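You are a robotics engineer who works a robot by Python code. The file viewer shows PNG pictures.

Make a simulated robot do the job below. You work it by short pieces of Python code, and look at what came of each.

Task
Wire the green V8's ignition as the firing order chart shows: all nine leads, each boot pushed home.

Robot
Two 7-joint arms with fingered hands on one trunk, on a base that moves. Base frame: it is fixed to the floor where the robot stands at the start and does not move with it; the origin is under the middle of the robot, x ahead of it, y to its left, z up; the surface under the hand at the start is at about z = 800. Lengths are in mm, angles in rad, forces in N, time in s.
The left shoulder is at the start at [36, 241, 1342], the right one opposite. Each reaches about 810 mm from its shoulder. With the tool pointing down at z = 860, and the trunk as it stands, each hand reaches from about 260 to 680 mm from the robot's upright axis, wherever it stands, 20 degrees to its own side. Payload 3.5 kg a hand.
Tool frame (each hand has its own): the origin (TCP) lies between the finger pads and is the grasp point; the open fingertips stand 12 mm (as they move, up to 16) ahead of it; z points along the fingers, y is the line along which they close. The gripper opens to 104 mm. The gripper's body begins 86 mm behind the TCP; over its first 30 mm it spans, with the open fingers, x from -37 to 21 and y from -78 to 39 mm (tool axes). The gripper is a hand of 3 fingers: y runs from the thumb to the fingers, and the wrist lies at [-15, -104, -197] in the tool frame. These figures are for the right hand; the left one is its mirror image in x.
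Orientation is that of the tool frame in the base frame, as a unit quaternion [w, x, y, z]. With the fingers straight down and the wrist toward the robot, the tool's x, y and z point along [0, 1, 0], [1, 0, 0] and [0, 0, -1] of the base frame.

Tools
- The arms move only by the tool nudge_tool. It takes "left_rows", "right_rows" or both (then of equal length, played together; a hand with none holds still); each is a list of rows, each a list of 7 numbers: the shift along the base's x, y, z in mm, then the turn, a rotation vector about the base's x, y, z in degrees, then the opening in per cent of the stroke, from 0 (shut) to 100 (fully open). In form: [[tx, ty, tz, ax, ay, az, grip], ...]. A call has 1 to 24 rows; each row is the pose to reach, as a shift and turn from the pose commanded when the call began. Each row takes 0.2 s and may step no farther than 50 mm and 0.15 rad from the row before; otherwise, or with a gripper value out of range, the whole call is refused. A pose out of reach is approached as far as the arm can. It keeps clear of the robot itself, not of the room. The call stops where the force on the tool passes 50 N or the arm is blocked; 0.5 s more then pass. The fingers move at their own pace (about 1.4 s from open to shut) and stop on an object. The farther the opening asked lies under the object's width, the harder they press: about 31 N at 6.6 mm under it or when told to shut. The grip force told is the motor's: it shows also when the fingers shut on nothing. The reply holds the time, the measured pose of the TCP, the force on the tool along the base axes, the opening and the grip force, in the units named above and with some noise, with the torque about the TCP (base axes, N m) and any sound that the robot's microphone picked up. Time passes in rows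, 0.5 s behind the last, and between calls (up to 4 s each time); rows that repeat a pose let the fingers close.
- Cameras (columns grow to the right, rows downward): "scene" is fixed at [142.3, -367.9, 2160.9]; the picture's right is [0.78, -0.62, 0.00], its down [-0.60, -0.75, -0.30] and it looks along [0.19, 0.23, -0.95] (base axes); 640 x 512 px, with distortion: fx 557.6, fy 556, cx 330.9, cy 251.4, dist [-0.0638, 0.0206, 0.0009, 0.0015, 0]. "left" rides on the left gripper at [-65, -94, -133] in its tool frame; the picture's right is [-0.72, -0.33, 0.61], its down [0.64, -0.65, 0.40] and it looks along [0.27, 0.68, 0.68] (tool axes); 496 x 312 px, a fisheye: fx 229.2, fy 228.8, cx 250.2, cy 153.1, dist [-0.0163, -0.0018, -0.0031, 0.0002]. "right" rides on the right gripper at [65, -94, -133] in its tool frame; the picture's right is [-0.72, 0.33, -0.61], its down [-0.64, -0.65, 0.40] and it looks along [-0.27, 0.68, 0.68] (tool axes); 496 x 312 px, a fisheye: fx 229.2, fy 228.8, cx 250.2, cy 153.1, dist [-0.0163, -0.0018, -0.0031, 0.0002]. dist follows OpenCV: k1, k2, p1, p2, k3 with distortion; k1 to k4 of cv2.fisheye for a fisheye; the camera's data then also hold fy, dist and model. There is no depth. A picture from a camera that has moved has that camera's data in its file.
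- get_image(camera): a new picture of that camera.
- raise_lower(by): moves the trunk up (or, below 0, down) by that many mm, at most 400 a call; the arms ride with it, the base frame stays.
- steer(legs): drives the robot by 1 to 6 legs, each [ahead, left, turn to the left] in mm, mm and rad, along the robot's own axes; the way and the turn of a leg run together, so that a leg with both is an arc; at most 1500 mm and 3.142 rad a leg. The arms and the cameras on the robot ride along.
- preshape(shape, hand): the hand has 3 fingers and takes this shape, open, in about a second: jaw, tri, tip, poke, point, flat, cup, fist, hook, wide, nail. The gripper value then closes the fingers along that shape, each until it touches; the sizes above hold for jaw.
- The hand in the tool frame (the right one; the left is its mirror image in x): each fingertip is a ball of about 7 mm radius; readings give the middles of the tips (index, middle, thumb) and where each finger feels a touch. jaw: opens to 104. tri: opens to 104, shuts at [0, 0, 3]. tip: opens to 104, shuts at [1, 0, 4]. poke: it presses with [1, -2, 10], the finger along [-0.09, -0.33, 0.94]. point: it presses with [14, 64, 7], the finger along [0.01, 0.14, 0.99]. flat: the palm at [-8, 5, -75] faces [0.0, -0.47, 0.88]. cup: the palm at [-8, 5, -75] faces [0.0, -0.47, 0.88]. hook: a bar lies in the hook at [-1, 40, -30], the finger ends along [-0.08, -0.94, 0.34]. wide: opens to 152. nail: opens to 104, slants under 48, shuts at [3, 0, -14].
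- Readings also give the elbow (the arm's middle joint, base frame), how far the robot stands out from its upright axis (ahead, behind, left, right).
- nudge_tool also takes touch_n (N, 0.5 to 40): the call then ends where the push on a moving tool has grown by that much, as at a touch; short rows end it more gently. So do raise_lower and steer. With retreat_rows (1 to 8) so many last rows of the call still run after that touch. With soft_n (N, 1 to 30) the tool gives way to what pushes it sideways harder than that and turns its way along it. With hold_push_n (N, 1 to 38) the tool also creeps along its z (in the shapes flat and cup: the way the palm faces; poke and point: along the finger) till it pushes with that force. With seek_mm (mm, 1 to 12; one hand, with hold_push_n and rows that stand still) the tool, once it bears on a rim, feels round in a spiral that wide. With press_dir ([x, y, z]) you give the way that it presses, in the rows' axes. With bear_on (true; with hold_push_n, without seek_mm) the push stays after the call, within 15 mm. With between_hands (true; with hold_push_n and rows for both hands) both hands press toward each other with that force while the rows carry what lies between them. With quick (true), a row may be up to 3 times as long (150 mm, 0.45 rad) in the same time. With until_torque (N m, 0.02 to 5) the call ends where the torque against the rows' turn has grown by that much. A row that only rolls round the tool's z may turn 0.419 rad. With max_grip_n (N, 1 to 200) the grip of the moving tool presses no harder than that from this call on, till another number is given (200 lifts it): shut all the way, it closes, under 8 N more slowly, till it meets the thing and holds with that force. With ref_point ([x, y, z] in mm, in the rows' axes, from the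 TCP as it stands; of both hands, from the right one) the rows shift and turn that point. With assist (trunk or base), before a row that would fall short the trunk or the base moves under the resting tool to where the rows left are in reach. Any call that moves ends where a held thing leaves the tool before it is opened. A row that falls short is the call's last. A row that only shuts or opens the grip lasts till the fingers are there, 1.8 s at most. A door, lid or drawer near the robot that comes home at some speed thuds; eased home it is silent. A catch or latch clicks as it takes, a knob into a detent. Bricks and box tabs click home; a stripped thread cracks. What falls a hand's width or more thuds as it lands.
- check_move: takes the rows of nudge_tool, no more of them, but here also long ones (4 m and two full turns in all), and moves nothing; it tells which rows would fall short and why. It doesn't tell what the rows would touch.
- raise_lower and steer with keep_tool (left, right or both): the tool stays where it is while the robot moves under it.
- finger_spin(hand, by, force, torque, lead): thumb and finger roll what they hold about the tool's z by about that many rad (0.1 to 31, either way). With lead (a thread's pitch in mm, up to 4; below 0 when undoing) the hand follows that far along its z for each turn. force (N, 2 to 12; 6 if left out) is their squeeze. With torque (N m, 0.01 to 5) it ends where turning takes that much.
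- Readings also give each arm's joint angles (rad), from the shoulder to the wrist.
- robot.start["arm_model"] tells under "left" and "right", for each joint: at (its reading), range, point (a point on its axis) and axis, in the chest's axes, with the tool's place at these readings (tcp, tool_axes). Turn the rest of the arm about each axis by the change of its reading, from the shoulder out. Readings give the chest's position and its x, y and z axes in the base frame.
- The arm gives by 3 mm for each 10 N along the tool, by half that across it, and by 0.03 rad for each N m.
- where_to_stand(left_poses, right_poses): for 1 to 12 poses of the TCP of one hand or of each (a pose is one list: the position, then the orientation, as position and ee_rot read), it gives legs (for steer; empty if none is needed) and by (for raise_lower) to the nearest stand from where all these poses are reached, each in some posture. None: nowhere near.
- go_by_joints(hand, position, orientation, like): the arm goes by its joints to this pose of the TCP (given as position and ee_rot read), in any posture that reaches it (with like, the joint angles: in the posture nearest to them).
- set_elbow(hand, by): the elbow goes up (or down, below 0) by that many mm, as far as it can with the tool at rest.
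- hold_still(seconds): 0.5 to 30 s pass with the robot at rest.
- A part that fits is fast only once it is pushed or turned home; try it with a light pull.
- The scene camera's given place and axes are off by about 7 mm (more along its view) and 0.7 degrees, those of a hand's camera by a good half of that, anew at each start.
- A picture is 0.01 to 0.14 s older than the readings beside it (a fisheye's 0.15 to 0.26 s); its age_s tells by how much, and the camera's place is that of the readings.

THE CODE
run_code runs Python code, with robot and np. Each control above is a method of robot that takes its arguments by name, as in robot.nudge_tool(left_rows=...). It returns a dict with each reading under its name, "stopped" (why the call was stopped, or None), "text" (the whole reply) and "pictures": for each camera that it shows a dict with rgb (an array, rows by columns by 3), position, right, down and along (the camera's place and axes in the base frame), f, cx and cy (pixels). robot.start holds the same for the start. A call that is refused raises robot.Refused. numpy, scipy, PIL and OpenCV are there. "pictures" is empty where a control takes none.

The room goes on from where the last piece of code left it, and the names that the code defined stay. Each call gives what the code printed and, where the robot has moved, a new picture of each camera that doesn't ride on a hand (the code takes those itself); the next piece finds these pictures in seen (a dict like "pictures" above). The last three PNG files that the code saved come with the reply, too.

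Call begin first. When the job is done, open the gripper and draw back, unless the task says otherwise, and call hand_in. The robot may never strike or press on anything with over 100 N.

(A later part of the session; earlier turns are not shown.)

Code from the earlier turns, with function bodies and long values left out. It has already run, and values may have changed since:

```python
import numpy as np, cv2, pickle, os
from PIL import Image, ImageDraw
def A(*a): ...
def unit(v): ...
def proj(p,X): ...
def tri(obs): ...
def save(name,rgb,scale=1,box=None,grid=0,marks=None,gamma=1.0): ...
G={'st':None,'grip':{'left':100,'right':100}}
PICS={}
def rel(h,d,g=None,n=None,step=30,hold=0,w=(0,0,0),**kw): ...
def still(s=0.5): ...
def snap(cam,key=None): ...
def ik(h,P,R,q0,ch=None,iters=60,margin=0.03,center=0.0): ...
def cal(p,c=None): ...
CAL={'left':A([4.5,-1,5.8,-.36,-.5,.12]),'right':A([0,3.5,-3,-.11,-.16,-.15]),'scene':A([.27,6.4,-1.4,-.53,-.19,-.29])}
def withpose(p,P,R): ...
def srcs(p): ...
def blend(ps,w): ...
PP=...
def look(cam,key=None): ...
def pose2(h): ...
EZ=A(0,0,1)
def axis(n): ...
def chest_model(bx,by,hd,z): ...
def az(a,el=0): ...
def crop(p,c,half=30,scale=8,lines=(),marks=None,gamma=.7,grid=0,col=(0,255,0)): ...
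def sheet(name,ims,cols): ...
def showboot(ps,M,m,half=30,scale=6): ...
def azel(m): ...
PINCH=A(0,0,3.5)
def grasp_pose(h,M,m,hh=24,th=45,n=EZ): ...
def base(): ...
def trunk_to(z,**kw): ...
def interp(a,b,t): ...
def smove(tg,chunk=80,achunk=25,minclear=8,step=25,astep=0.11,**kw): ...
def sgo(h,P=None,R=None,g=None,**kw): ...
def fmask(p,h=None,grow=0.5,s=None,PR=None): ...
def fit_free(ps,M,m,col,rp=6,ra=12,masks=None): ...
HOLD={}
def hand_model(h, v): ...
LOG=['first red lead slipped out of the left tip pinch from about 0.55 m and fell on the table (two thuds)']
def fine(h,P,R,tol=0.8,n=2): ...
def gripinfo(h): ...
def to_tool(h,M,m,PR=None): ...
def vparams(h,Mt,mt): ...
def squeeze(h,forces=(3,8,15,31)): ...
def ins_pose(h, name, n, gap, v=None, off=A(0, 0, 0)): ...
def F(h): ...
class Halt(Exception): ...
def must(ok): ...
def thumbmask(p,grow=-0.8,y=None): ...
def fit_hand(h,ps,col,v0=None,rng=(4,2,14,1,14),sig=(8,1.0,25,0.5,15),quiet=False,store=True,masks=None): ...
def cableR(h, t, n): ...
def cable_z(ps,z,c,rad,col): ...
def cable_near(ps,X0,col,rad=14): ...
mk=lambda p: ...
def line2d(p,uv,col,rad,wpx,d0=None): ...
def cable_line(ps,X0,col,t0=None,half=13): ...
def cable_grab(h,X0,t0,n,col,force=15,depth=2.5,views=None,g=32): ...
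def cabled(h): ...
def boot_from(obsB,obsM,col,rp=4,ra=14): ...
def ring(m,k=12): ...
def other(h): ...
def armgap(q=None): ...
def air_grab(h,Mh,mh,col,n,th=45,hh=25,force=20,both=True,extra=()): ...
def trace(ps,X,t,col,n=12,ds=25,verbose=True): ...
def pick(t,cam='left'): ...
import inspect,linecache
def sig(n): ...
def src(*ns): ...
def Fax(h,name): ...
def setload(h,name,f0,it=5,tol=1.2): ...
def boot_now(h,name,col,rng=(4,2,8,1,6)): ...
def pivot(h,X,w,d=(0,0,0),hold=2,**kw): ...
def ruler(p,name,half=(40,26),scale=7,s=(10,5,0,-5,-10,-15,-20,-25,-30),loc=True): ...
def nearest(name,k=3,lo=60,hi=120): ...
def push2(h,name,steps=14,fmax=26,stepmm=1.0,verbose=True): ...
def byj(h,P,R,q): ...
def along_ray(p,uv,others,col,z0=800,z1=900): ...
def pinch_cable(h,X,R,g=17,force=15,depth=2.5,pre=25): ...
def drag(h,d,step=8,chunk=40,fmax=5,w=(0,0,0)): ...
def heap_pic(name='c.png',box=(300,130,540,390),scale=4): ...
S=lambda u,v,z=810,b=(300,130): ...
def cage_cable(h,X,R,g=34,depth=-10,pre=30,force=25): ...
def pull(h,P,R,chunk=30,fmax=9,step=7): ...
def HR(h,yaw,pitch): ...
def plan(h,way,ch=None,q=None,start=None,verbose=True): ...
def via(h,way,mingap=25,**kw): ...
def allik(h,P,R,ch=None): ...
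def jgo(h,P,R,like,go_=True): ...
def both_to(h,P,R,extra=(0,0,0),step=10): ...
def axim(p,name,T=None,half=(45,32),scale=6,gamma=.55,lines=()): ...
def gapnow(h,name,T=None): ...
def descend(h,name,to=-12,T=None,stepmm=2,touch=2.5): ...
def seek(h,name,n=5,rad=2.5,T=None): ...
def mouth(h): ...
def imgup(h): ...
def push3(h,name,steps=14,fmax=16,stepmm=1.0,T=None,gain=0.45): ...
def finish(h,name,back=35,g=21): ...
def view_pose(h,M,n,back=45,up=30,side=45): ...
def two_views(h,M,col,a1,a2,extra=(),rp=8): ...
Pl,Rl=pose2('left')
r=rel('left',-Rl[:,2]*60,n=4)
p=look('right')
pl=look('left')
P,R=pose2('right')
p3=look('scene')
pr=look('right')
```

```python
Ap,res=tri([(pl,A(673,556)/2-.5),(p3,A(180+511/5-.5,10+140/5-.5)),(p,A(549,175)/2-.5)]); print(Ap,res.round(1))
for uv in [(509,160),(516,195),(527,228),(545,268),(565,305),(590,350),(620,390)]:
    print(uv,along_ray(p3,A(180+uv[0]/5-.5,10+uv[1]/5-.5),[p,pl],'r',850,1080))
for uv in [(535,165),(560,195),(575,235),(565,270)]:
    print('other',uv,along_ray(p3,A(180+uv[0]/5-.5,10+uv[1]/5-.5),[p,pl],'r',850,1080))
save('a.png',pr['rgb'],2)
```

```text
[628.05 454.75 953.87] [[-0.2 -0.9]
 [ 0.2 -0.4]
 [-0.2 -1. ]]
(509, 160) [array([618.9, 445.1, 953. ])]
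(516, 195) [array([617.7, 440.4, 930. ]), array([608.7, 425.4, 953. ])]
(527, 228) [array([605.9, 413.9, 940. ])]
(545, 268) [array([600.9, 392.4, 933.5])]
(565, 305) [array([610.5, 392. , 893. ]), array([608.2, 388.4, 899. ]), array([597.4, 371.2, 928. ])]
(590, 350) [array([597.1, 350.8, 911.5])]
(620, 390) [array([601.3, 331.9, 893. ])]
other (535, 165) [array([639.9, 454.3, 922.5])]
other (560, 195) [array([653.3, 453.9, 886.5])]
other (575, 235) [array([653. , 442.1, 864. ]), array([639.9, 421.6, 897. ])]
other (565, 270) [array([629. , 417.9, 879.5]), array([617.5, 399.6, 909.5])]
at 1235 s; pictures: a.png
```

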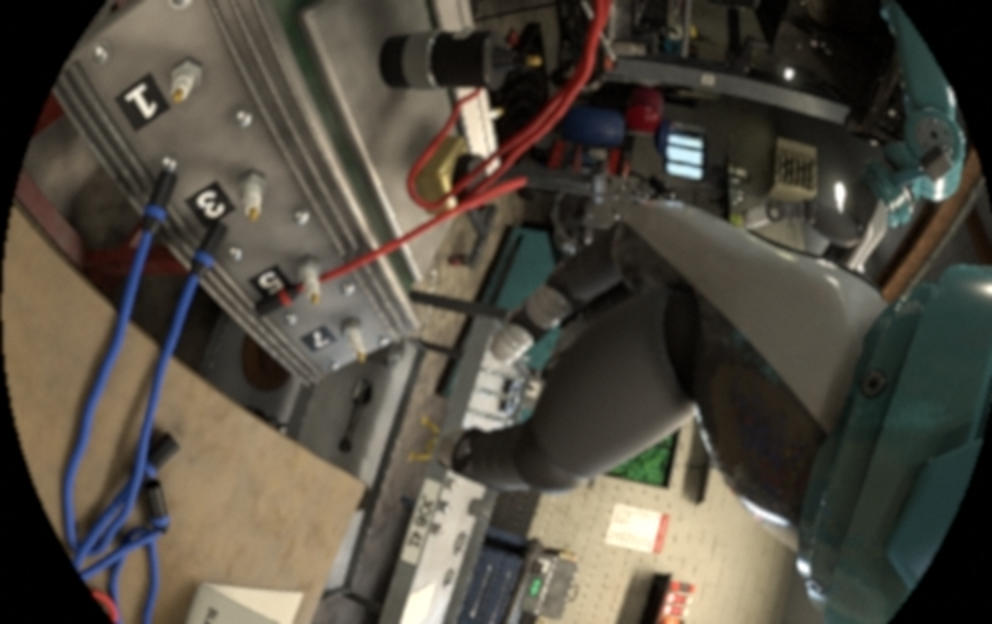

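```python
P,R=pose2('right'); via('right',[(P+A(-10,-60,-20),R)])
trunk_to(1330,keep_tool='both')
X0=A(610,427,949); t0=unit(A(-.42,-.86,-.25)); R=cableR('left',az(-116),EZ)
print(allik('left',X0-EZ*10,R)[:1])
via('left',[(X0+A(-20,30,130),R),(X0+A(-50,40,60),R)],g=24); still(.5); pa=look('left')
via('left',[(X0+A(0,0,35),R)],g=24); still(.5); pb=look('left')
X,t,info=cable_line([pa,pb,p3],X0,'r',t0,half=11); print(X,t,info)
sheet('a.png',[crop(q,proj(q,X)[0],55,5,marks=[proj(q,X)[0]]) for q in (pa,pb)],2)
```

```text
right path: margin 1.08 clear 223 armgap 288 [ 0.3  1.  -0.9  1.4 -0.9  0.3  0.7]
[(array([ 1.3 , -0.04, -1.74,  0.83,  0.99, -0.7 ,  0.74]), 0.36, 75, 217)]
left path: margin 0.54 clear 117 armgap 263 [ 1.3  0.3 -1.5  1.4  0.8 -1.1  0.8]
  off left 5.6 mm 0.3 deg
left path: margin 0.42 clear 113 armgap 222 [ 1.3  0.  -1.5  1.   0.8 -0.9  0.7]
  off left 5.6 mm 0.4 deg
[612.37 426.85 943.52] [-0.43 -0.89 -0.16] {'sc': [1.0, 0.96, 0.97], 'cond': 0.25, 'res': array([-1. ,  1.3, -0.4])}
at 1244 s; pictures: scene, a.png
```

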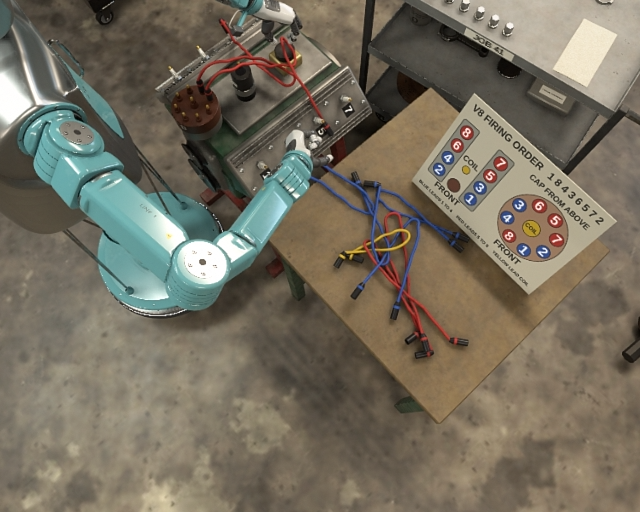

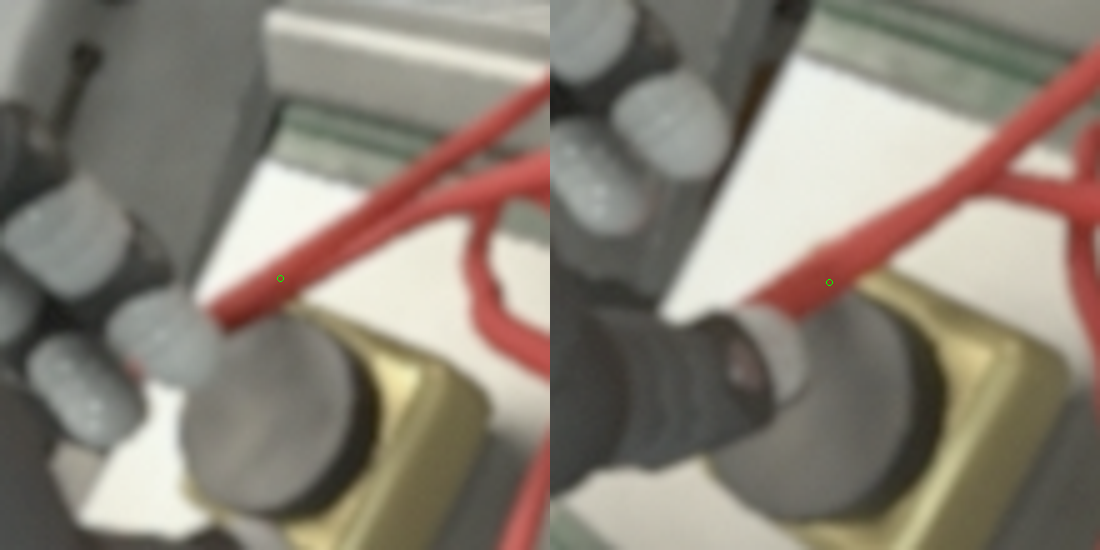

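```python
X=A(610.5,427,947.5)
cage_cable('left',X,R,g=22,depth=-7,pre=25,force=22)
rel('left',(0,0,30),n=4); still(.5); pa=look('left'); cabled('left'); save('b.png',pa['rgb'],2)
```

```text
off aim [-2.4 -0.4 -0.8] [-0.7 -0.5  0.1]
22 left w 0.1 gf 22.4 tips [[-6.5, 3.9, 5.0], [8.4, -0.1, 3.1], [-1.3, -8.6, 4.5]] touch None
left tip spread 10.5 gf 22.4
left tip spread 8.8 gf 21.6
at 1252 s; pictures: scene, a.png, b.png
```

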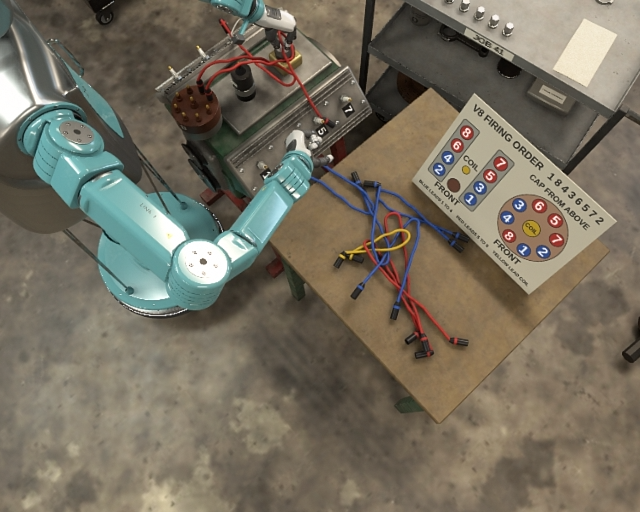

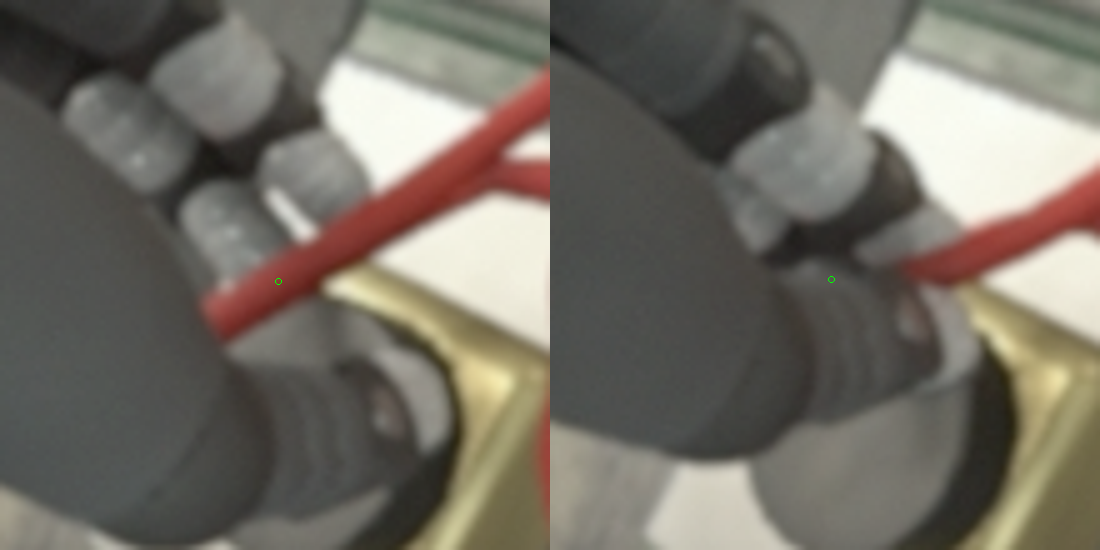

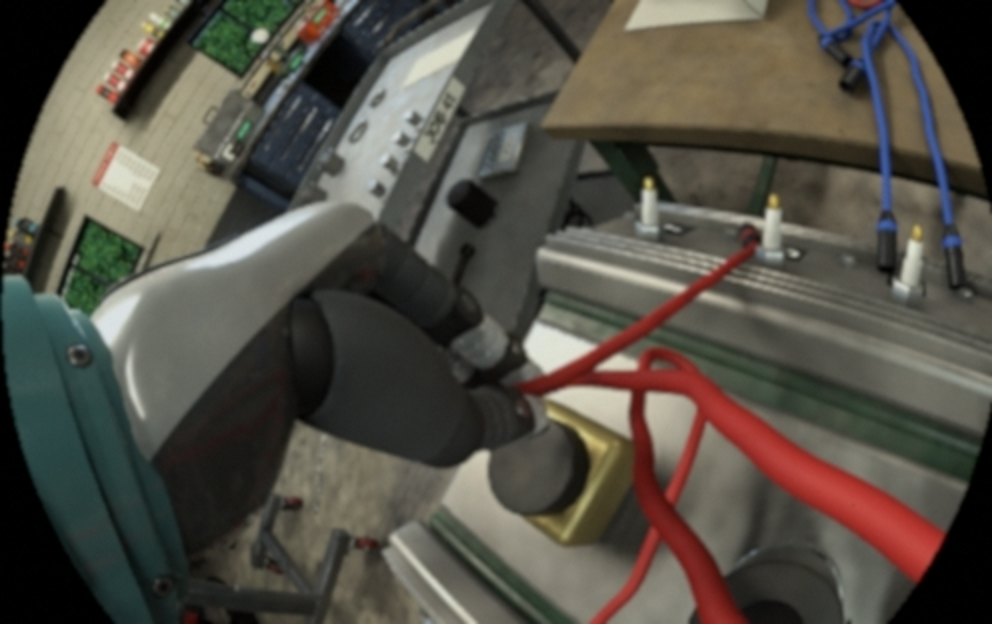

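```python
P0,R0=pose2('left'); RH=HR('left',-25,30)
pull('left',A(610,385,1090),interp((P0,R0),(P0,RH),.5)[1],chunk=60,step=10)
trunk_to(1420,keep_tool='both')
pull('left',A(610,365,1215),RH,chunk=65,step=10)
still(3); pl=look('left'); pr=look('right'); p3=look('scene')
save('a.png',pl['rgb'],2); save('b.png',pr['rgb'],2)
```

```text
off left 5.1 mm 0.3 deg
[ 608.  413. 1012.] [ 0.2 -0.2 -0.3] [0.  0.1 0.5] sp 8.2  128
[ 610.  396. 1050.] [-0.1  0.2 -0. ] [-0.2  0.4 -0.3] sp 8.2  155
[ 611.  386. 1091.] [-0.3  0.1 -0.2] [-0.  -0.2  0.2] sp 8.2  185
[ 608.  374. 1153.] [-0.2  0.2 -0.2] [ 0.2 -0.  -0.1] sp 8.2  232
[ 612.  367. 1215.] [ 0.1  0.4 -0.3] [0.2 0.3 0.2] sp 8.2  277
at 1267 s; pictures: scene, a.png, b.png
```

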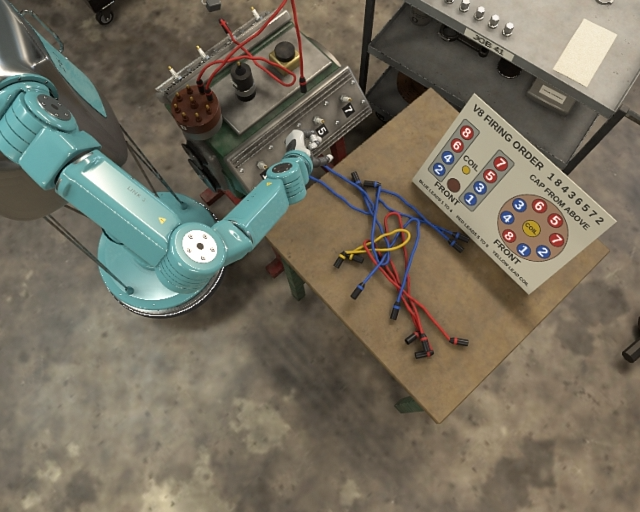

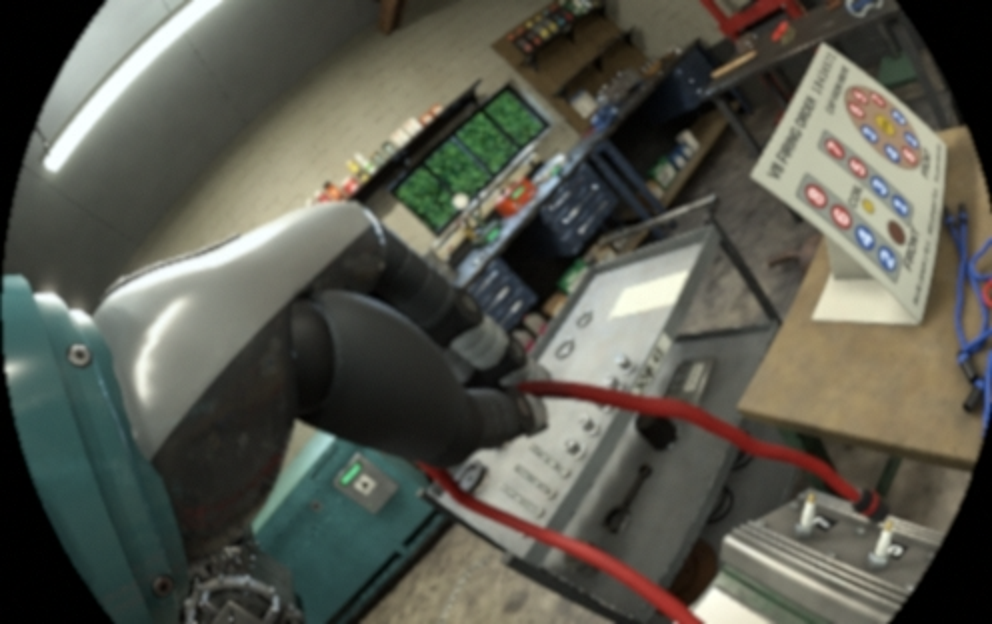

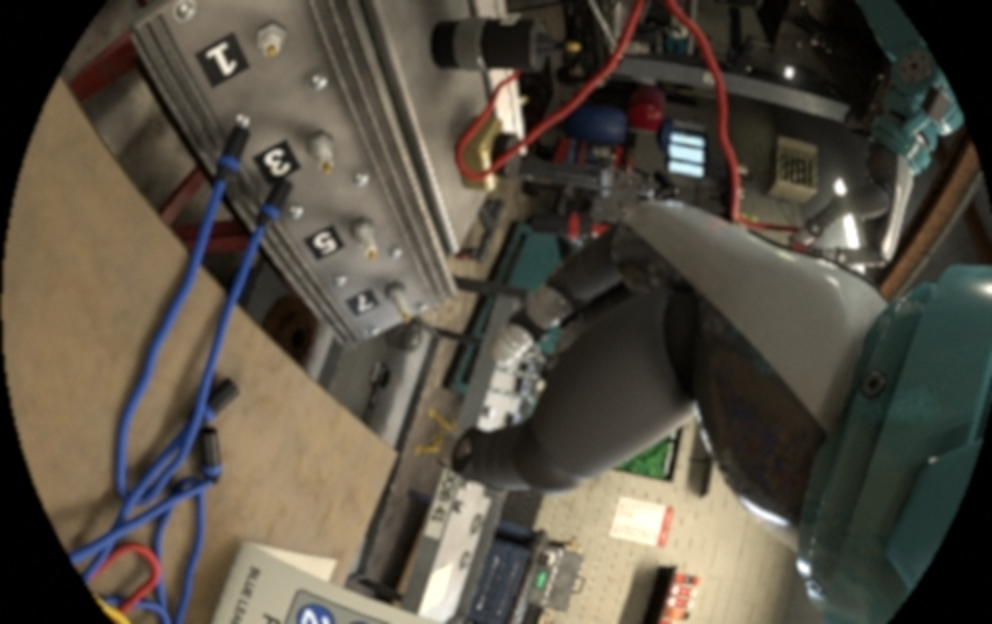

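```python
code17='''
def air_grab2(h,M,m,col,n,extra=(),hh=24.5,force=14,deep=1.2,th=45):
    nn=unit(n-m*(m@n))
    def gp(M,m):
        P,R=grasp_pose(h,M,m,hh=hh,th=th,n=n); return P-nn*deep,R
    P,R=gp(M,m)
    via(h,[(P+nn*45,R)],g=36); must(sgo(h,P+nn*20,R,step=10)); fine(h,P+nn*20,R)
    rel(h,P-pose2(h)[0],n=3,hold=1); still(.7); p=look(h)
    ps=[p]+list(extra); mk=[thumbmask(p)]+[fmask(q) if q['cam']!='scene' else None for q in extra]
    M2,m2,s=fit_free(ps,M,m,col,rp=4,ra=6,masks=mk); v=vparams(h,*to_tool(h,M2,m2)); print('boot',M2.round(1),azel(m2),'score %.1f'%s,'in tool',v.round(1))
    ims=showboot([p],M2,m2,35,5)
    P2,R2=gp(M2,m2); d=P2-pose2(h)[0]
    if np.linalg.norm(d)>6: sheet('a.png',ims,1); raise Halt('boot moved')
    if np.linalg.norm(d)>0.8: rel(h,d,hold=2)
    squeeze(h,(4,force)); still(.5); q=look(h); print('base deg',end=' ')
    M3,m3,v=fit_hand(h,[q],col,v0=A(hh,0,th,0,0),rng=(4,2,7,1,5),sig=(4,1.5,5,.5,3))
    sheet('a.png',ims+showboot([q],M3,m3,35,5)+[crop(q,proj(q,M3-m3*22)[0],35,5,gamma=.55)],3)
    return v
'''
exec(code17); open('lib17.py','w').write(code17)
B,res=tri([(pl,A(868,503)/2-.5),(p3,A(303,84)),(pr,A(573,226)/2-.5)]); print(B,res.round(1))
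M,m,vs=two_views('right',B+A(0,0,-30.5),'r',215,165,extra=[pl])
Image.open('a.png').save('b.png')
v=air_grab2('right',M,m,'r',az(160),extra=vs)
```

```text
[ 564.18  282.4  1009.43] [[-0.  -1.3]
 [-1.3 -1.8]
 [-1.2 -0.6]]
right path: margin 0.80 clear 225 armgap 201 [ 0.8  0.8 -1.   1.  -1.   1.2  0.5]
right path: margin 0.79 clear 222 armgap 198 [ 0.9  0.7 -1.1  0.9 -1.   1.2  0.4]
right path: margin 0.36 clear 169 armgap 141 [ 0.3  0.8 -0.7  1.9 -2.5  0.6  2.3]
  off right 4.4 mm 0.4 deg
boot [564.3 276.3 981.2] (250.5, -75.5) score 26.5
right path: margin 0.02 clear 96 armgap 77 [ 0.6  0.6 -1.   1.8 -2.8  0.9  2.6]
boot [564.4 276.3 981.5] (245.7, -76.3) score 32.4 in tool [23.3 -0.1 46.2  0.1  0.6]
4 right w 7.8 gf 4.5 tips [[0.1, 13.8, 5.1], [-9.1, -2.9, -52.5], [0.3, -12.1, 2.9]] touch [[1.0, 8.7, 3.1], None, [0.6, -6.3, 2.9]]
14 right w 8.2 gf 6.0 tips [[0.2, 13.5, 4.2], [-8.8, -2.0, -57.8], [0.4, -11.0, 3.0]] touch [[0.7, 9.4, 3.5], None, [2.4, -6.9, 1.1]]
base deg right in hand: hh,off,theta,y,yaw [25.08  1.66 46.87  0.57  1.02] score 28.9 touch [[1.6, 8.5, 3.1], None, [1.0, -7.1, 1.1]]
at 1285 s; pictures: scene, b.png, a.png
```

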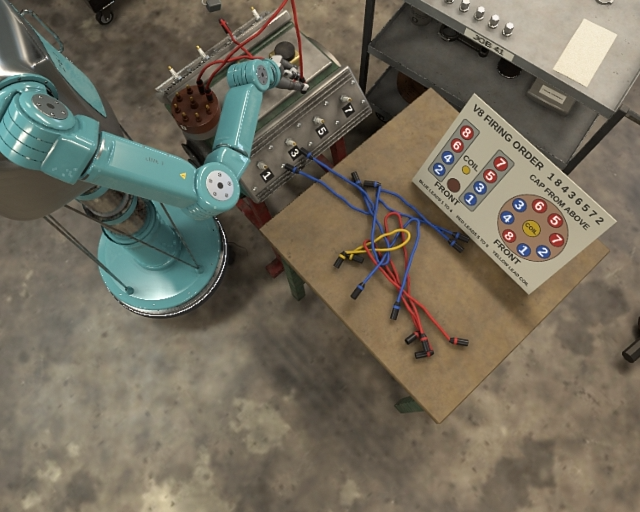

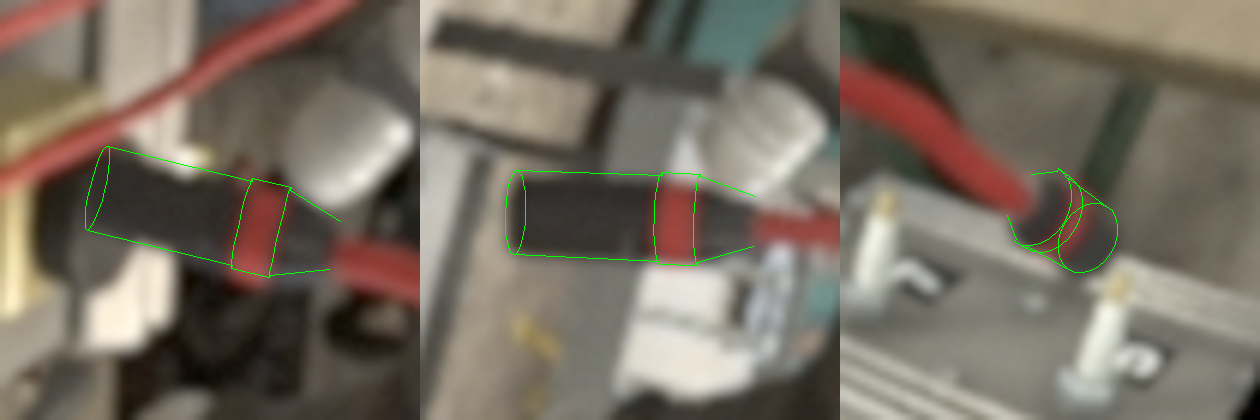

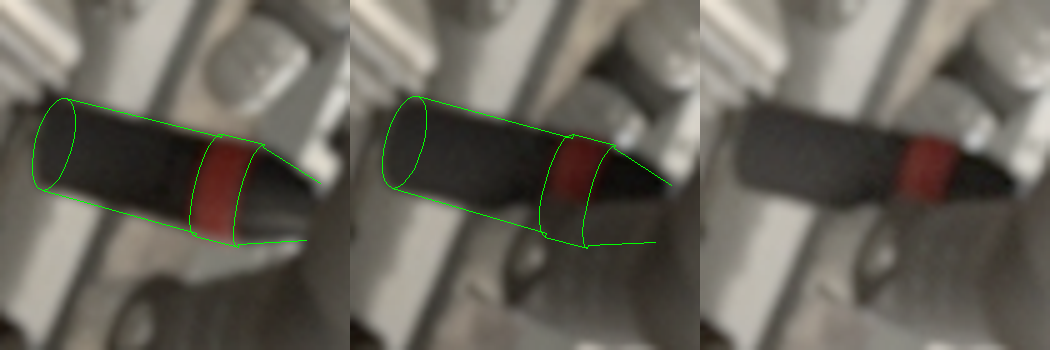

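```python
squeeze('right',(14,)); still(1); gripinfo('right'); print(G['st']['right_joint angles'],G['st']['chest position'])
def plug_n(name,a):
    ax=axis(name); e1=unit(A(-1,0,0)-ax*(-ax[0])); e2=np.cross(ax,e1); e2*=np.sign(e2[2]); return np.cos(np.radians(a))*e1+np.sin(np.radians(a))*e2
for zt in (1420,1340):
  for a in (40,50,60,75):
    ch=chest_model(*base(),zt); P,R=pose2('right'); q,_,_=ik('right',P,R,A(G['st']['right_joint angles']),ch)
    w=[ins_pose('right','p5',plug_n('p5',a),g) for g in (70,-17)]
    print(zt,a,end=' '); plan('right',w,ch=ch,q=q)
```

```text
14 right w 9.5 gf 6.1 tips [[0.2, 13.5, 4.2], [-8.4, -2.2, -58.3], [-0.2, -11.7, 3.6]] touch [[0.5, 9.2, 2.2], None, [1.0, -7.3, 1.8]]
right w 9.5 gf 5.8 tips [[0.2, 13.5, 4.2], [-8.4, -2.2, -58.3], [-0.2, -11.7, 3.6]] touch [[1.2, 9.5, 3.3], None, [0.8, -6.6, 2.1]]
[0.644, 0.595, -0.998, 1.574, -2.765, 0.81, 2.525] [25.0, 481.5, 1419.2]
1420 40 right path fails in leg 1 [597. 207. 885.] [ 0.52  0.26 -0.2   0.52 -1.06  0.68  0.91]
1420 50 right path fails in leg 1 [594. 238. 854.] [ 0.66  0.12 -0.    0.2  -1.17  0.59  0.8 ]
1420 60 right path: margin 0.18 clear 61 armgap 111 [ 0.6  0.1 -0.2  0.4 -1.4  0.4  1.3]
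1420 75 right path: margin 0.12 clear 61 armgap 98 [ 0.6  0.1 -0.1  0.5 -2.5  0.4  2.4]
1340 40 right path: margin 0.31 clear 39 armgap 76 [ 0.4  0.4 -0.3  0.9 -1.2  0.5  1.3]
1340 50 right path: margin 0.27 clear 60 armgap 71 [ 0.4  0.4 -0.3  1.1 -1.8  0.4  1.9]
1340 60 right path: margin 0.24 clear 61 armgap 66 [ 0.4  0.2 -0.   1.1 -2.4  0.6  2.3]
1340 75 right path: margin 0.02 clear 61 armgap 53 [ 0.4  0.   0.1  1.1 -2.8  0.8  2.7]
at 1287 s; pictures: scene
```

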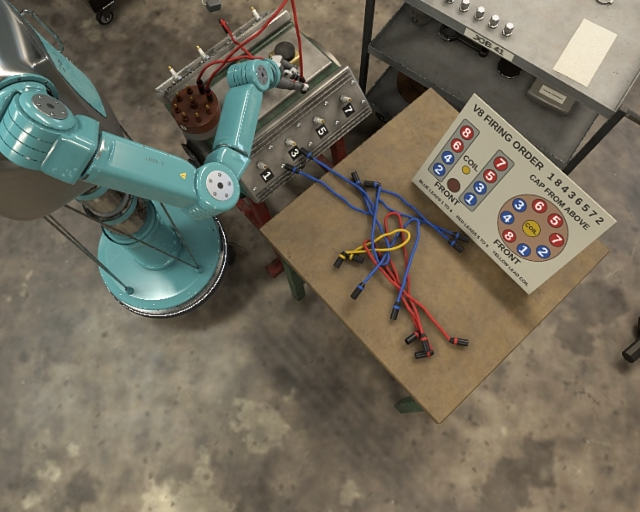

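```python
for f in (16,17):
    r=rel('right',(0,0,0),g=0,hold=5,max_grip_n=f); gripinfo('right')
    if r['right_grip_force']>12: break
print([ (k,v) for k,v in r.items() if k not in robot.start and k!='text'])
still(.5); p=look('right'); M,m,v=fit_hand('right',[p],'r',rng=(4,2,7,1,5),sig=(4,1.5,5,.5,3)); sheet('a.png',showboot([p],M,m,35,6),1)
```

```text
right w 9.1 gf 7.2 tips [[0.7, 12.6, 4.4], [-8.4, -2.2, -58.3], [1.3, -11.5, 3.3]] touch [[1.7, 8.7, 2.3], None, [2.2, -6.8, 2.0]]
right w 9.1 gf 7.8 tips [[0.7, 12.6, 4.4], [-8.4, -2.2, -58.3], [1.3, -11.5, 3.3]] touch [[2.7, 9.1, 3.3], None, [0.8, -6.4, 2.5]]
[('left_mean force', [-0.05, 0.03, -0.25]), ('right_mean force', [-0.14, -0.06, -0.05]), ('right_touch', [[2.7, 9.1, 3.3], None, [0.8, -6.4, 2.5]]), ("right joints allow a turn about the tool's z of", [0.0, -4.538])]
right in hand: hh,off,theta,y,yaw [25.46  2.2  46.83  0.65  0.5 ] score 28.0 touch [[2.3, 9.1, 2.5], None, [2.1, -6.9, 2.4]]
at 1290 s; pictures: scene, a.png
```

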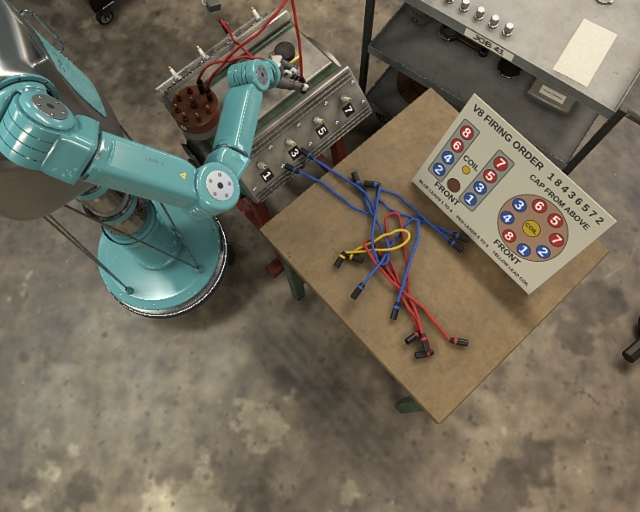

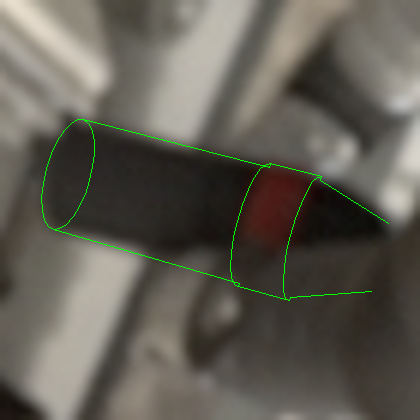

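```python
rel('right',(0,0,0),g=36,hold=1,max_grip_n=200)
P,R=pose2('right'); nn=unit(az(160)); via('right',[(P+nn*40+A(0,-10,5),R),(P+nn*50+A(0,-110,50),R)])
Pg,Rg=view_pose('right',A(564,276,981),az(175),back=70,up=40,side=90)
for o in allik('right',Pg,Rg): print(o)
for a in (40,50,60):
    print(a,allik('right',*ins_pose('right','p5',plug_n('p5',a),-17,A(25,0,45,0,0)),chest_model(*base(),1340))[:2])
jgo('right',Pg,Rg,A(1.1,.9,-1.7,1.7,0.1,-.4,.4),go_=False)
```

```text
right path: margin 0.02 clear 109 armgap 80 [ 0.3  0.7 -0.4  1.9 -2.6  1.   2.1]
(array([ 1.21,  1.21, -1.88,  1.83,  0.46, -0.01, -0.26]), 0.68, 208, 177)
(array([ 0.43,  1.15, -0.9 ,  1.83,  1.42, -0.32, -1.45]), 0.68, 208, 177)
(array([ 0.67,  1.2 , -1.21,  1.83, -1.7 ,  0.21,  1.75]), 0.68, 208, 177)
(array([ 0.09,  0.9 , -0.34,  1.83,  1.32, -0.65, -1.59]), 0.68, 208, 177)
(array([ 1.22,  1.21, -1.89,  1.83,  0.11, -0.01,  0.1 ]), 0.67, 208, 177)
(array([ 1.26,  1.2 , -1.95,  1.83, -0.97, -0.02,  1.18]), 0.62, 208, 177)
40 [(array([ 0.64,  0.59, -1.07,  0.91, -0.02,  0.32,  0.72]), 0.88, 43, 245), (array([ 0.83,  0.64, -1.52,  0.91,  0.76,  0.38,  0.25]), 0.88, 43, 240)]
50 [(array([ 0.7 ,  0.64, -1.18,  1.05,  0.14,  0.07,  0.74]), 1.01, 62, 225), (array([ 0.82,  0.66, -1.45,  1.05,  1.19,  0.14, -0.13]), 1.01, 62, 223)]
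60 [(array([ 0.85,  0.66, -1.43,  1.13, -0.09, -0.15,  1.26]), 1.06, 62, 198), (array([ 0.75,  0.64, -1.23,  1.13,  0.33, -0.16,  0.7 ]), 1.05, 62, 199)]
right joint path clear 152 armgap 121 tcp box [ 455.  190. 1042.] [ 521.  294. 1070.]
at 1295 s; pictures: scene
```

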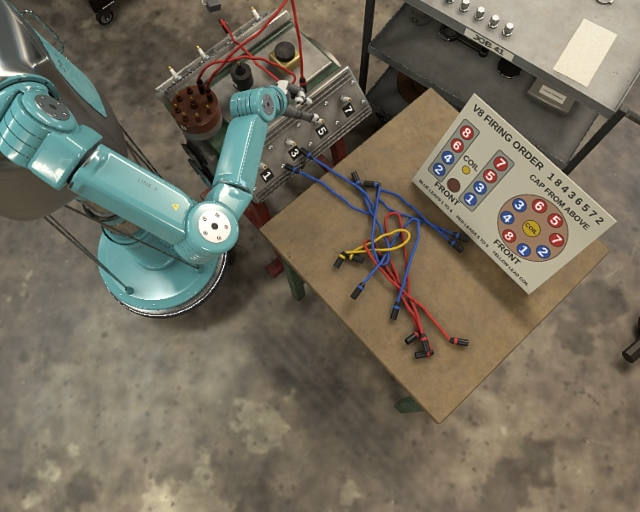

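```python
P,R=pose2('right'); via('right',[(P+A(-10,-90,0),R)])
trunk_to(1320,keep_tool='both')
Pg,Rg=view_pose('right',A(564,276,981),az(165),back=80,up=40,side=150)
jgo('right',Pg,Rg,A(1.1,.9,-1.5,1.9,0.1,-.6,.6))
via('right',[view_pose('right',A(564,276,981),az(165))]); still(1.5); pa=look('right'); pl=look('left'); print(G['st']['right_joint angles'],armgap())
M,m,s=fit_free([pa,pl],A(564.4,276.3,981.5),az(246,-76),'r',rp=8,ra=14); print(M,azel(m),s)
sheet('a.png',showboot([pa,pl],M,m,35,6),2)
```

```text
right path: margin 0.40 clear 236 armgap 179 [ 0.4  1.1 -0.7  1.8 -2.3  0.6  2.2]
right joint path clear 221 armgap 131 tcp box [ 446.   97. 1048.] [ 509.  225. 1117.]
[1.232, 1.562, -1.651, 2.224, 0.768, -0.271, -0.459]
right path: margin 0.30 clear 174 armgap 144 [ 1.1  1.2 -1.5  2.1  0.5 -0.5 -0.2]
[1.196, 1.201, -1.55, 2.133, 0.518, -0.52, -0.141] (146, 'cam', 'wrist')
[563.69 276.31 982.03] (250.8, -76.6) 24.892622038062765
at 1307 s; pictures: scene, a.png
```

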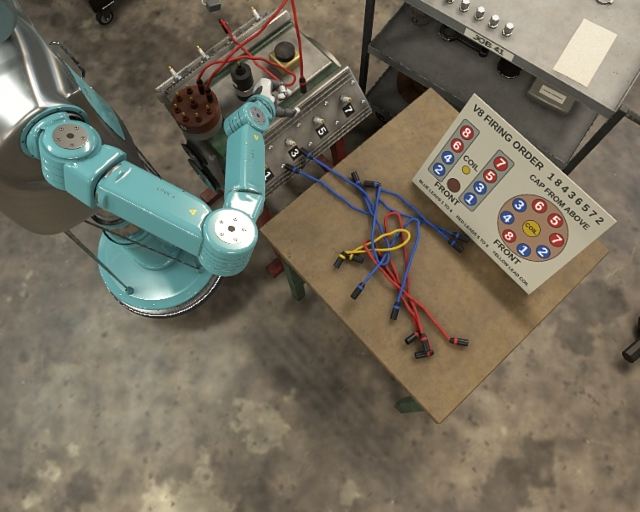

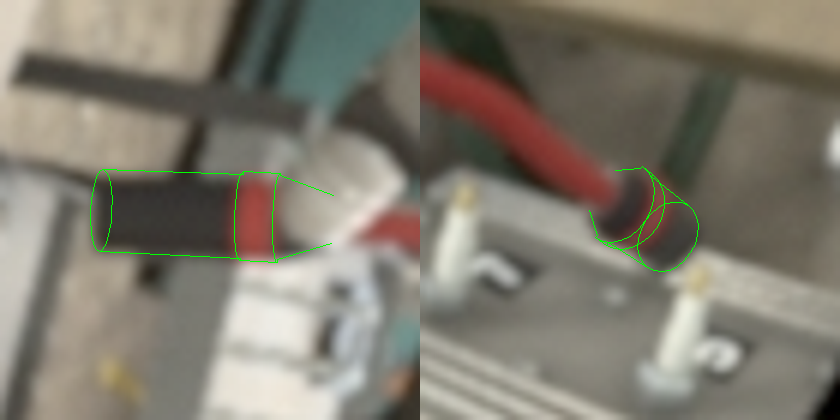

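```python
code17b='''
def touch_off(h,th=45,k=4):
    sx=1 if h=='right' else -1; t=np.radians(th); nt=A(sx*np.cos(t),0,-np.sin(t)); o=[]; ys=[]
    for i in range(k):
        r=rel(h,(0,0,0)); tc=r.get(h+'_touch')
        if tc and tc[0] and tc[2]: c=(A(tc[0])+A(tc[2]))/2; o.append((c-PINCH)@nt); ys.append(tc[0][1]-tc[2][1])
    return (float(np.mean(o)),float(np.mean(ys))) if o else (None,None)
def air_grab3(h,M,m,col,n,extra=(),hh=24.5,force=13,deep=0.3,th=45):
    nn=unit(n-m*(m@n))
    def gp(M,m):
        P,R=grasp_pose(h,M,m,hh=hh,th=th,n=n); return P-nn*deep,R
    P,R=gp(M,m)
    via(h,[(P+nn*45,R)],g=36); must(sgo(h,P+nn*20,R,step=10)); fine(h,P+nn*20,R)
    rel(h,P-pose2(h)[0],n=3,hold=1); still(.7); p=look(h)
    ps=[p]+list(extra); mk=[thumbmask(p)]+[fmask(q) if q['cam']!='scene' else None for q in extra]
    M2,m2,s=fit_free(ps,M,m,col,rp=4,ra=6,masks=mk); v=vparams(h,*to_tool(h,M2,m2)); print('boot',M2.round(1),azel(m2),'score %.1f'%s,'in tool',v.round(1))
    ims=showboot([p],M2,m2,35,5)
    P2,R2=gp(M2,m2); d=P2-pose2(h)[0]
    if np.linalg.norm(d)>6: sheet('a.png',ims,1); raise Halt('boot moved')
    if np.linalg.norm(d)>0.8: rel(h,d,hold=2)
    for it in range(3):
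        squeeze(h,(4,)); o,w=touch_off(h,th); print('touch offset',o,w)
        if o is None: raise Halt('no touch')
        if -0.45<o<0.7: break
        rel(h,(0,0,0),g=22,hold=1); rel(h,nn*np.clip((o-0.15)*1.6,-2.5,2.5),hold=3)
    squeeze(h,(force,)); print(touch_off(h,th)); still(.5); q=look(h)
    M3,m3,v=fit_hand(h,[q],col,v0=A(hh,0,th,0,0),rng=(4,2,7,1,5),sig=(4,1.5,5,.5,3))
    sheet('a.png',ims+showboot([q],M3,m3,35,5)+[crop(q,proj(q,M3-m3*22)[0],35,5,gamma=.55)],3)
    return v
'''
exec(code17b); open('lib17.py','a').write(code17b)
v=air_grab3('right',M,m,'r',az(160),extra=[pa,pl]); print(G['st']['right_joint angles'])
```

```text
right path: margin 0.47 clear 97 armgap 80 [ 1.2  0.8 -1.5  2.   0.4 -1.  -0.1]
boot [563.9 276.3 981.8] (251.3, -77.1) score 28.1 in tool [25.   1.7 45.   0.6  0.5]
4 right w 7.1 gf 3.9 tips [[1.1, 12.4, 4.4], [-9.0, -3.0, -52.0], [-0.3, -14.2, 3.2]] touch [[1.3, 7.9, 4.9], None, [-0.3, -9.2, 3.9]]
touch offset -0.15909902576697305 17.275
13 right w 7.6 gf 12.8 tips [[-1.0, 12.0, 4.3], [-9.1, -2.1, -57.9], [0.5, -12.8, 3.1]] touch [[0.9, 7.7, 4.3], None, [-0.3, -7.7, 4.6]]
(-0.03535533905932711, 16.25)
right in hand: hh,off,theta,y,yaw [24.84 -2.32 44.81 -0.02 -0.52] score 25.8 touch [[1.2, 8.2, 3.7], None, [-0.6, -8.0, 3.4]] 
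[1.257, 0.819, -1.58, 1.868, 0.536, -0.857, -0.18]
at 1318 s; pictures: scene, a.png
```

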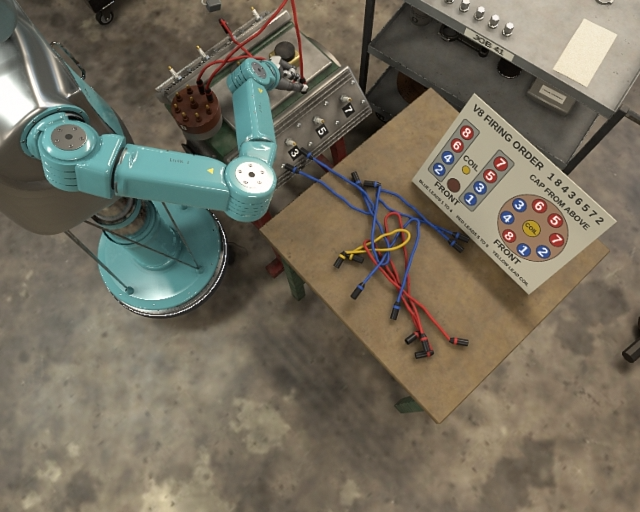

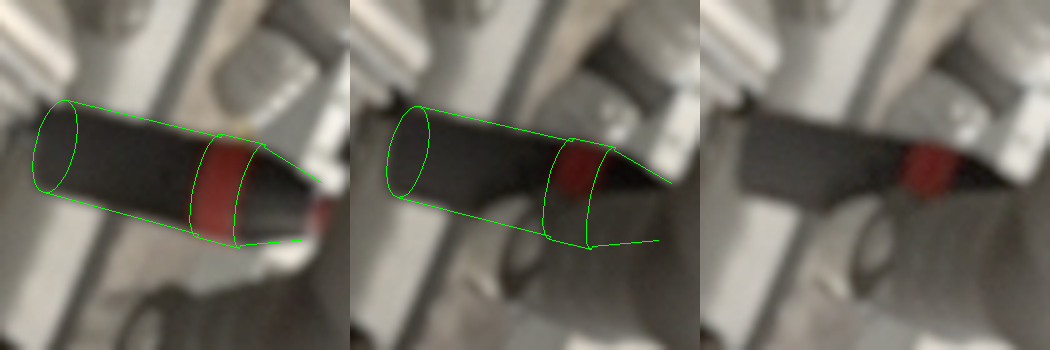

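```python
code17c='''
def fit_hand2(h,col,rng=(3,2,9,1,5),p=None,store=True):
    p=p or look(h); M,m,v=fit_hand(h,[p],col,rng=rng,sig=(5,2,8,.5,3.5),quiet=True,store=False)
    lat=v[1]*.54+v[3]*.84; v=v.copy(); v[1]=lat*.54; v[3]=lat*.84
    if store: HOLD[h]=v
    Mt,mt=hand_model(h,v); print(h,'hold',v.round(1),'gf',G['st'][h+'_grip_force'])
    return p['P']+p['R']@Mt,p['R']@mt,p
'''
exec(code17c); open('lib17.py','a').write(code17c)
fit_hand2('right','r')
n5p=plug_n('p5',55); Pi,Ri=ins_pose('right','p5',n5p,45)
Pl,Rl=pose2('left'); Pr,Rr=pose2('right'); PL=A(655,285,1050)
ql=plan('left',[(PL,Rl)]); qr=plan('right',[(Pi,Ri),ins_pose('right','p5',n5p,-17)])
print(armgap({'left':ql[0],'right':qr[0]}),armgap({'left':ql[0],'right':plan('right',[(Pi,Ri)])[0]}))
```

```text
right hold [24.9 -0.8 46.9 -1.3 -0.8] gf 13.2
left path: margin 0.05 clear 147 armgap -62 [ 1.2 -0.3 -1.4  0.6  0.1 -0.6  1.2]
right path: margin 0.72 clear 63 armgap 117 [ 0.6  0.7 -1.   1.2  0.4 -0.2  0.4]
right path: margin 0.72 clear 114 armgap 117 [ 0.7  0.8 -1.1  1.3  0.6 -0.2  0.4]
(105, 'cam', 'wrist') (107, 'cam', 'wrist')
at 1318 s; pictures: none, as the robot has not moved
```

```python
best=[]
for PL in (A(640,305,1040),A(650,310,1030)):
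    for yaw,pitch in ((-25,30),(-40,30),(-40,45),(-55,35),(-25,45)):
        ql=plan('left',[(PL,HR('left',yaw,pitch))],verbose=False)
        if ql: best.append((round(ql[1],2),PL,yaw,pitch,armgap({'left':ql[0],'right':qr[0]})[0]))
best.sort(key=lambda t:-t[0]); print(best[:5])
_,PL,yaw,pitch,_=best[0]; RL=HR('left',yaw,pitch)
rel('left',(0,-5,-15),n=3)
Pl,Rl=pose2('left')
for t in (.33,.66,1):
    a=interp((Pr,Rr),(Pi,Ri),t); b=interp((Pl,Rl),(PL+EZ*20,RL),t)
    must(smove({'right':(a[0],a[1],None),'left':(b[0],b[1],None)},step=8,astep=0.05)); gripinfo('right'); print(armgap(),F('right'))
still(1); M,m,p=fit_hand2('right','r',rng=(3,2,14,1,7)); pl=look('left')
save('b.png',pl['rgb'],2); save('c.png',p['rgb'],2); sheet('a.png',showboot([p,pl],M,m,40,6),2)
```

```text
[(np.float64(0.29), array([ 640.,  305., 1040.]), -40, 45, 125), (np.float64(0.28), array([ 640.,  305., 1040.]), -40, 30, 142), (np.float64(0.25), array([ 640.,  305., 1040.]), -55, 35, 151), (np.float64(0.25), array([ 650.,  310., 1030.]), -40, 30, 140), (np.float64(0.25), array([ 650.,  310., 1030.]), -40, 45, 124)]
right w 7.6 gf 13.3 tips [[0.8, 12.2, 3.5], [-8.9, -2.0, -58.4], [1.3, -14.0, 3.1]] touch [[1.6, 8.2, 3.6], None, [-0.4, -8.5, 4.7]]
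(96, 'cam', 'wrist') [-0.5 -0.5  0. ]
right w 7.6 gf 12.6 tips [[0.8, 12.2, 3.5], [-8.9, -2.0, -58.4], [0.1, -13.2, 2.7]] touch [[1.2, 8.1, 3.6], None, [-0.1, -7.6, 4.2]]
(122, 'cam', 'wrist') [ 0.1 -0.1 -0.5]
right w 7.4 gf 12.8 tips [[0.0, 12.4, 4.8], [-8.9, -2.0, -58.4], [-1.4, -13.3, 3.4]] touch [[-0.9, 8.8, 3.9], None, [-0.7, -7.7, 3.5]]
(143, 'cam', 'cam') [0.1 0.  1.1]
Traceback (most recent call last):
  File "code189", line 13, in <module>
    still(1); M,m,p=fit_hand2('right','r',rng=(3,2,14,1,7)); pl=look('left')
                    ~~~~~~~~~^^^^^^^^^^^^^^^^^^^^^^^^^^^^^^
  File "code13", line 9, in look
    p=best(snap(cam,key)); PICS[p['key']]=p; return p
TypeError: 'list' object is not callable
at 1327 s; pictures: scene
```

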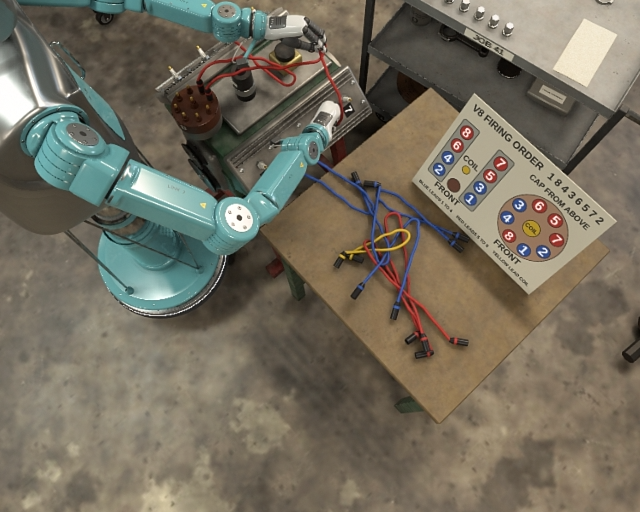

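```python
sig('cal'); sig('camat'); print(CAL); print(type(PP), list(PICS['p188']['raw'].keys()))
def rawpic(p):
    q=dict(p['raw']); 
    for k in ('cam','st','key'): q[k]=p[k]
    return q
ks=[k for k in PICS if PICS[k]['cam']!='scene' and 'raw' in PICS[k] and 'P' in PICS[k]][-25:]
Am=[];bm=[]
for k in ks:
    p=PICS[k]; s=srcs(p); Am.append(np.array([x[0] for x in s]).T); bm.append(p['P'])
w=np.linalg.lstsq(np.vstack(Am),np.concatenate(bm),rcond=None); print(w[0],w[1])
p=PICS[ks[-1]]; s=srcs(p); P,R=blend(s,w[0]); print(np.abs(R-p['R']).max())
q=cal(withpose(p,P,R),CAL[p['cam']]); print(q['position']-p['position'],q['along']-p['along'],q['right']-p['right'],q['f']-p['f'])
print({k:np.abs(q[k]-p3[k]).max() for k in ()}, list(p3.keys()))
```

```text
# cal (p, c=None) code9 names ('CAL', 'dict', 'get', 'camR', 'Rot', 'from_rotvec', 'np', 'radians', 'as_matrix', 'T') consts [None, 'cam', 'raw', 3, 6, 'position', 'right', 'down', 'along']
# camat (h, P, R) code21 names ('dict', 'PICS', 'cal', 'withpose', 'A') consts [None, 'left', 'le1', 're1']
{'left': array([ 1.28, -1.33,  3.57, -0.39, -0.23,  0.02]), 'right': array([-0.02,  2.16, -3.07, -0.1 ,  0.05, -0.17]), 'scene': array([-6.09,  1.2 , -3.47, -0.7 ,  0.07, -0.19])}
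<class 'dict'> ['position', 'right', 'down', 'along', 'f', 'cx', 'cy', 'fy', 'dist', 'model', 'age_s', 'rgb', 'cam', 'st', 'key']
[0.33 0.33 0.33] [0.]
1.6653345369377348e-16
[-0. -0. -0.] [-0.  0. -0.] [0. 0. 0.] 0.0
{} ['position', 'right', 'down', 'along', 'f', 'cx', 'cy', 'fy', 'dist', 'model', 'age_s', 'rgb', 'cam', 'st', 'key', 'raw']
at 1327 s; pictures: none, as the robot has not moved
```

```python
code18='''
def _best(p):
    if p['cam']=='scene': return cal(p,CAL['scene'])
    P,R=blend(srcs(p),(1/3,1/3,1/3)); q=cal(withpose(p,P,R),CAL[p['cam']]); q['P'],q['R']=P,R; return q
def look(cam,key=None):
    p=_best(snap(cam,key)); PICS[p['key']]=p; return p
def backup():
    globals().setdefault('_BK',{}).update({n:f for n,f in globals().items() if inspect.isfunction(f) and len(n)>1 and not n.startswith('_')})
def restore():
    for n,f in _BK.items():
        if not inspect.isfunction(globals().get(n)): globals()[n]=f; print('restored',n)
'''
exec(code18); open('lib18.py','w').write(code18); best=_best; backup()
q=_best(dict(p3['raw'])); print(q['position']-p3['position'],q['along']-p3['along'])
still(.5); M,m,p=fit_hand2('right','r',rng=(3,2,14,1,7)); pl=look('left')
save('b.png',pl['rgb'],2); save('c.png',p['rgb'],2); sheet('a.png',showboot([p,pl],M,m,40,6),2)
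```

```text
[0. 0. 0.] [0. 0. 0.]
right hold [25.  -0.6 40.9 -1.  -4. ] gf 12.9
at 1327 s; pictures: scene, b.png, c.png, a.png
```

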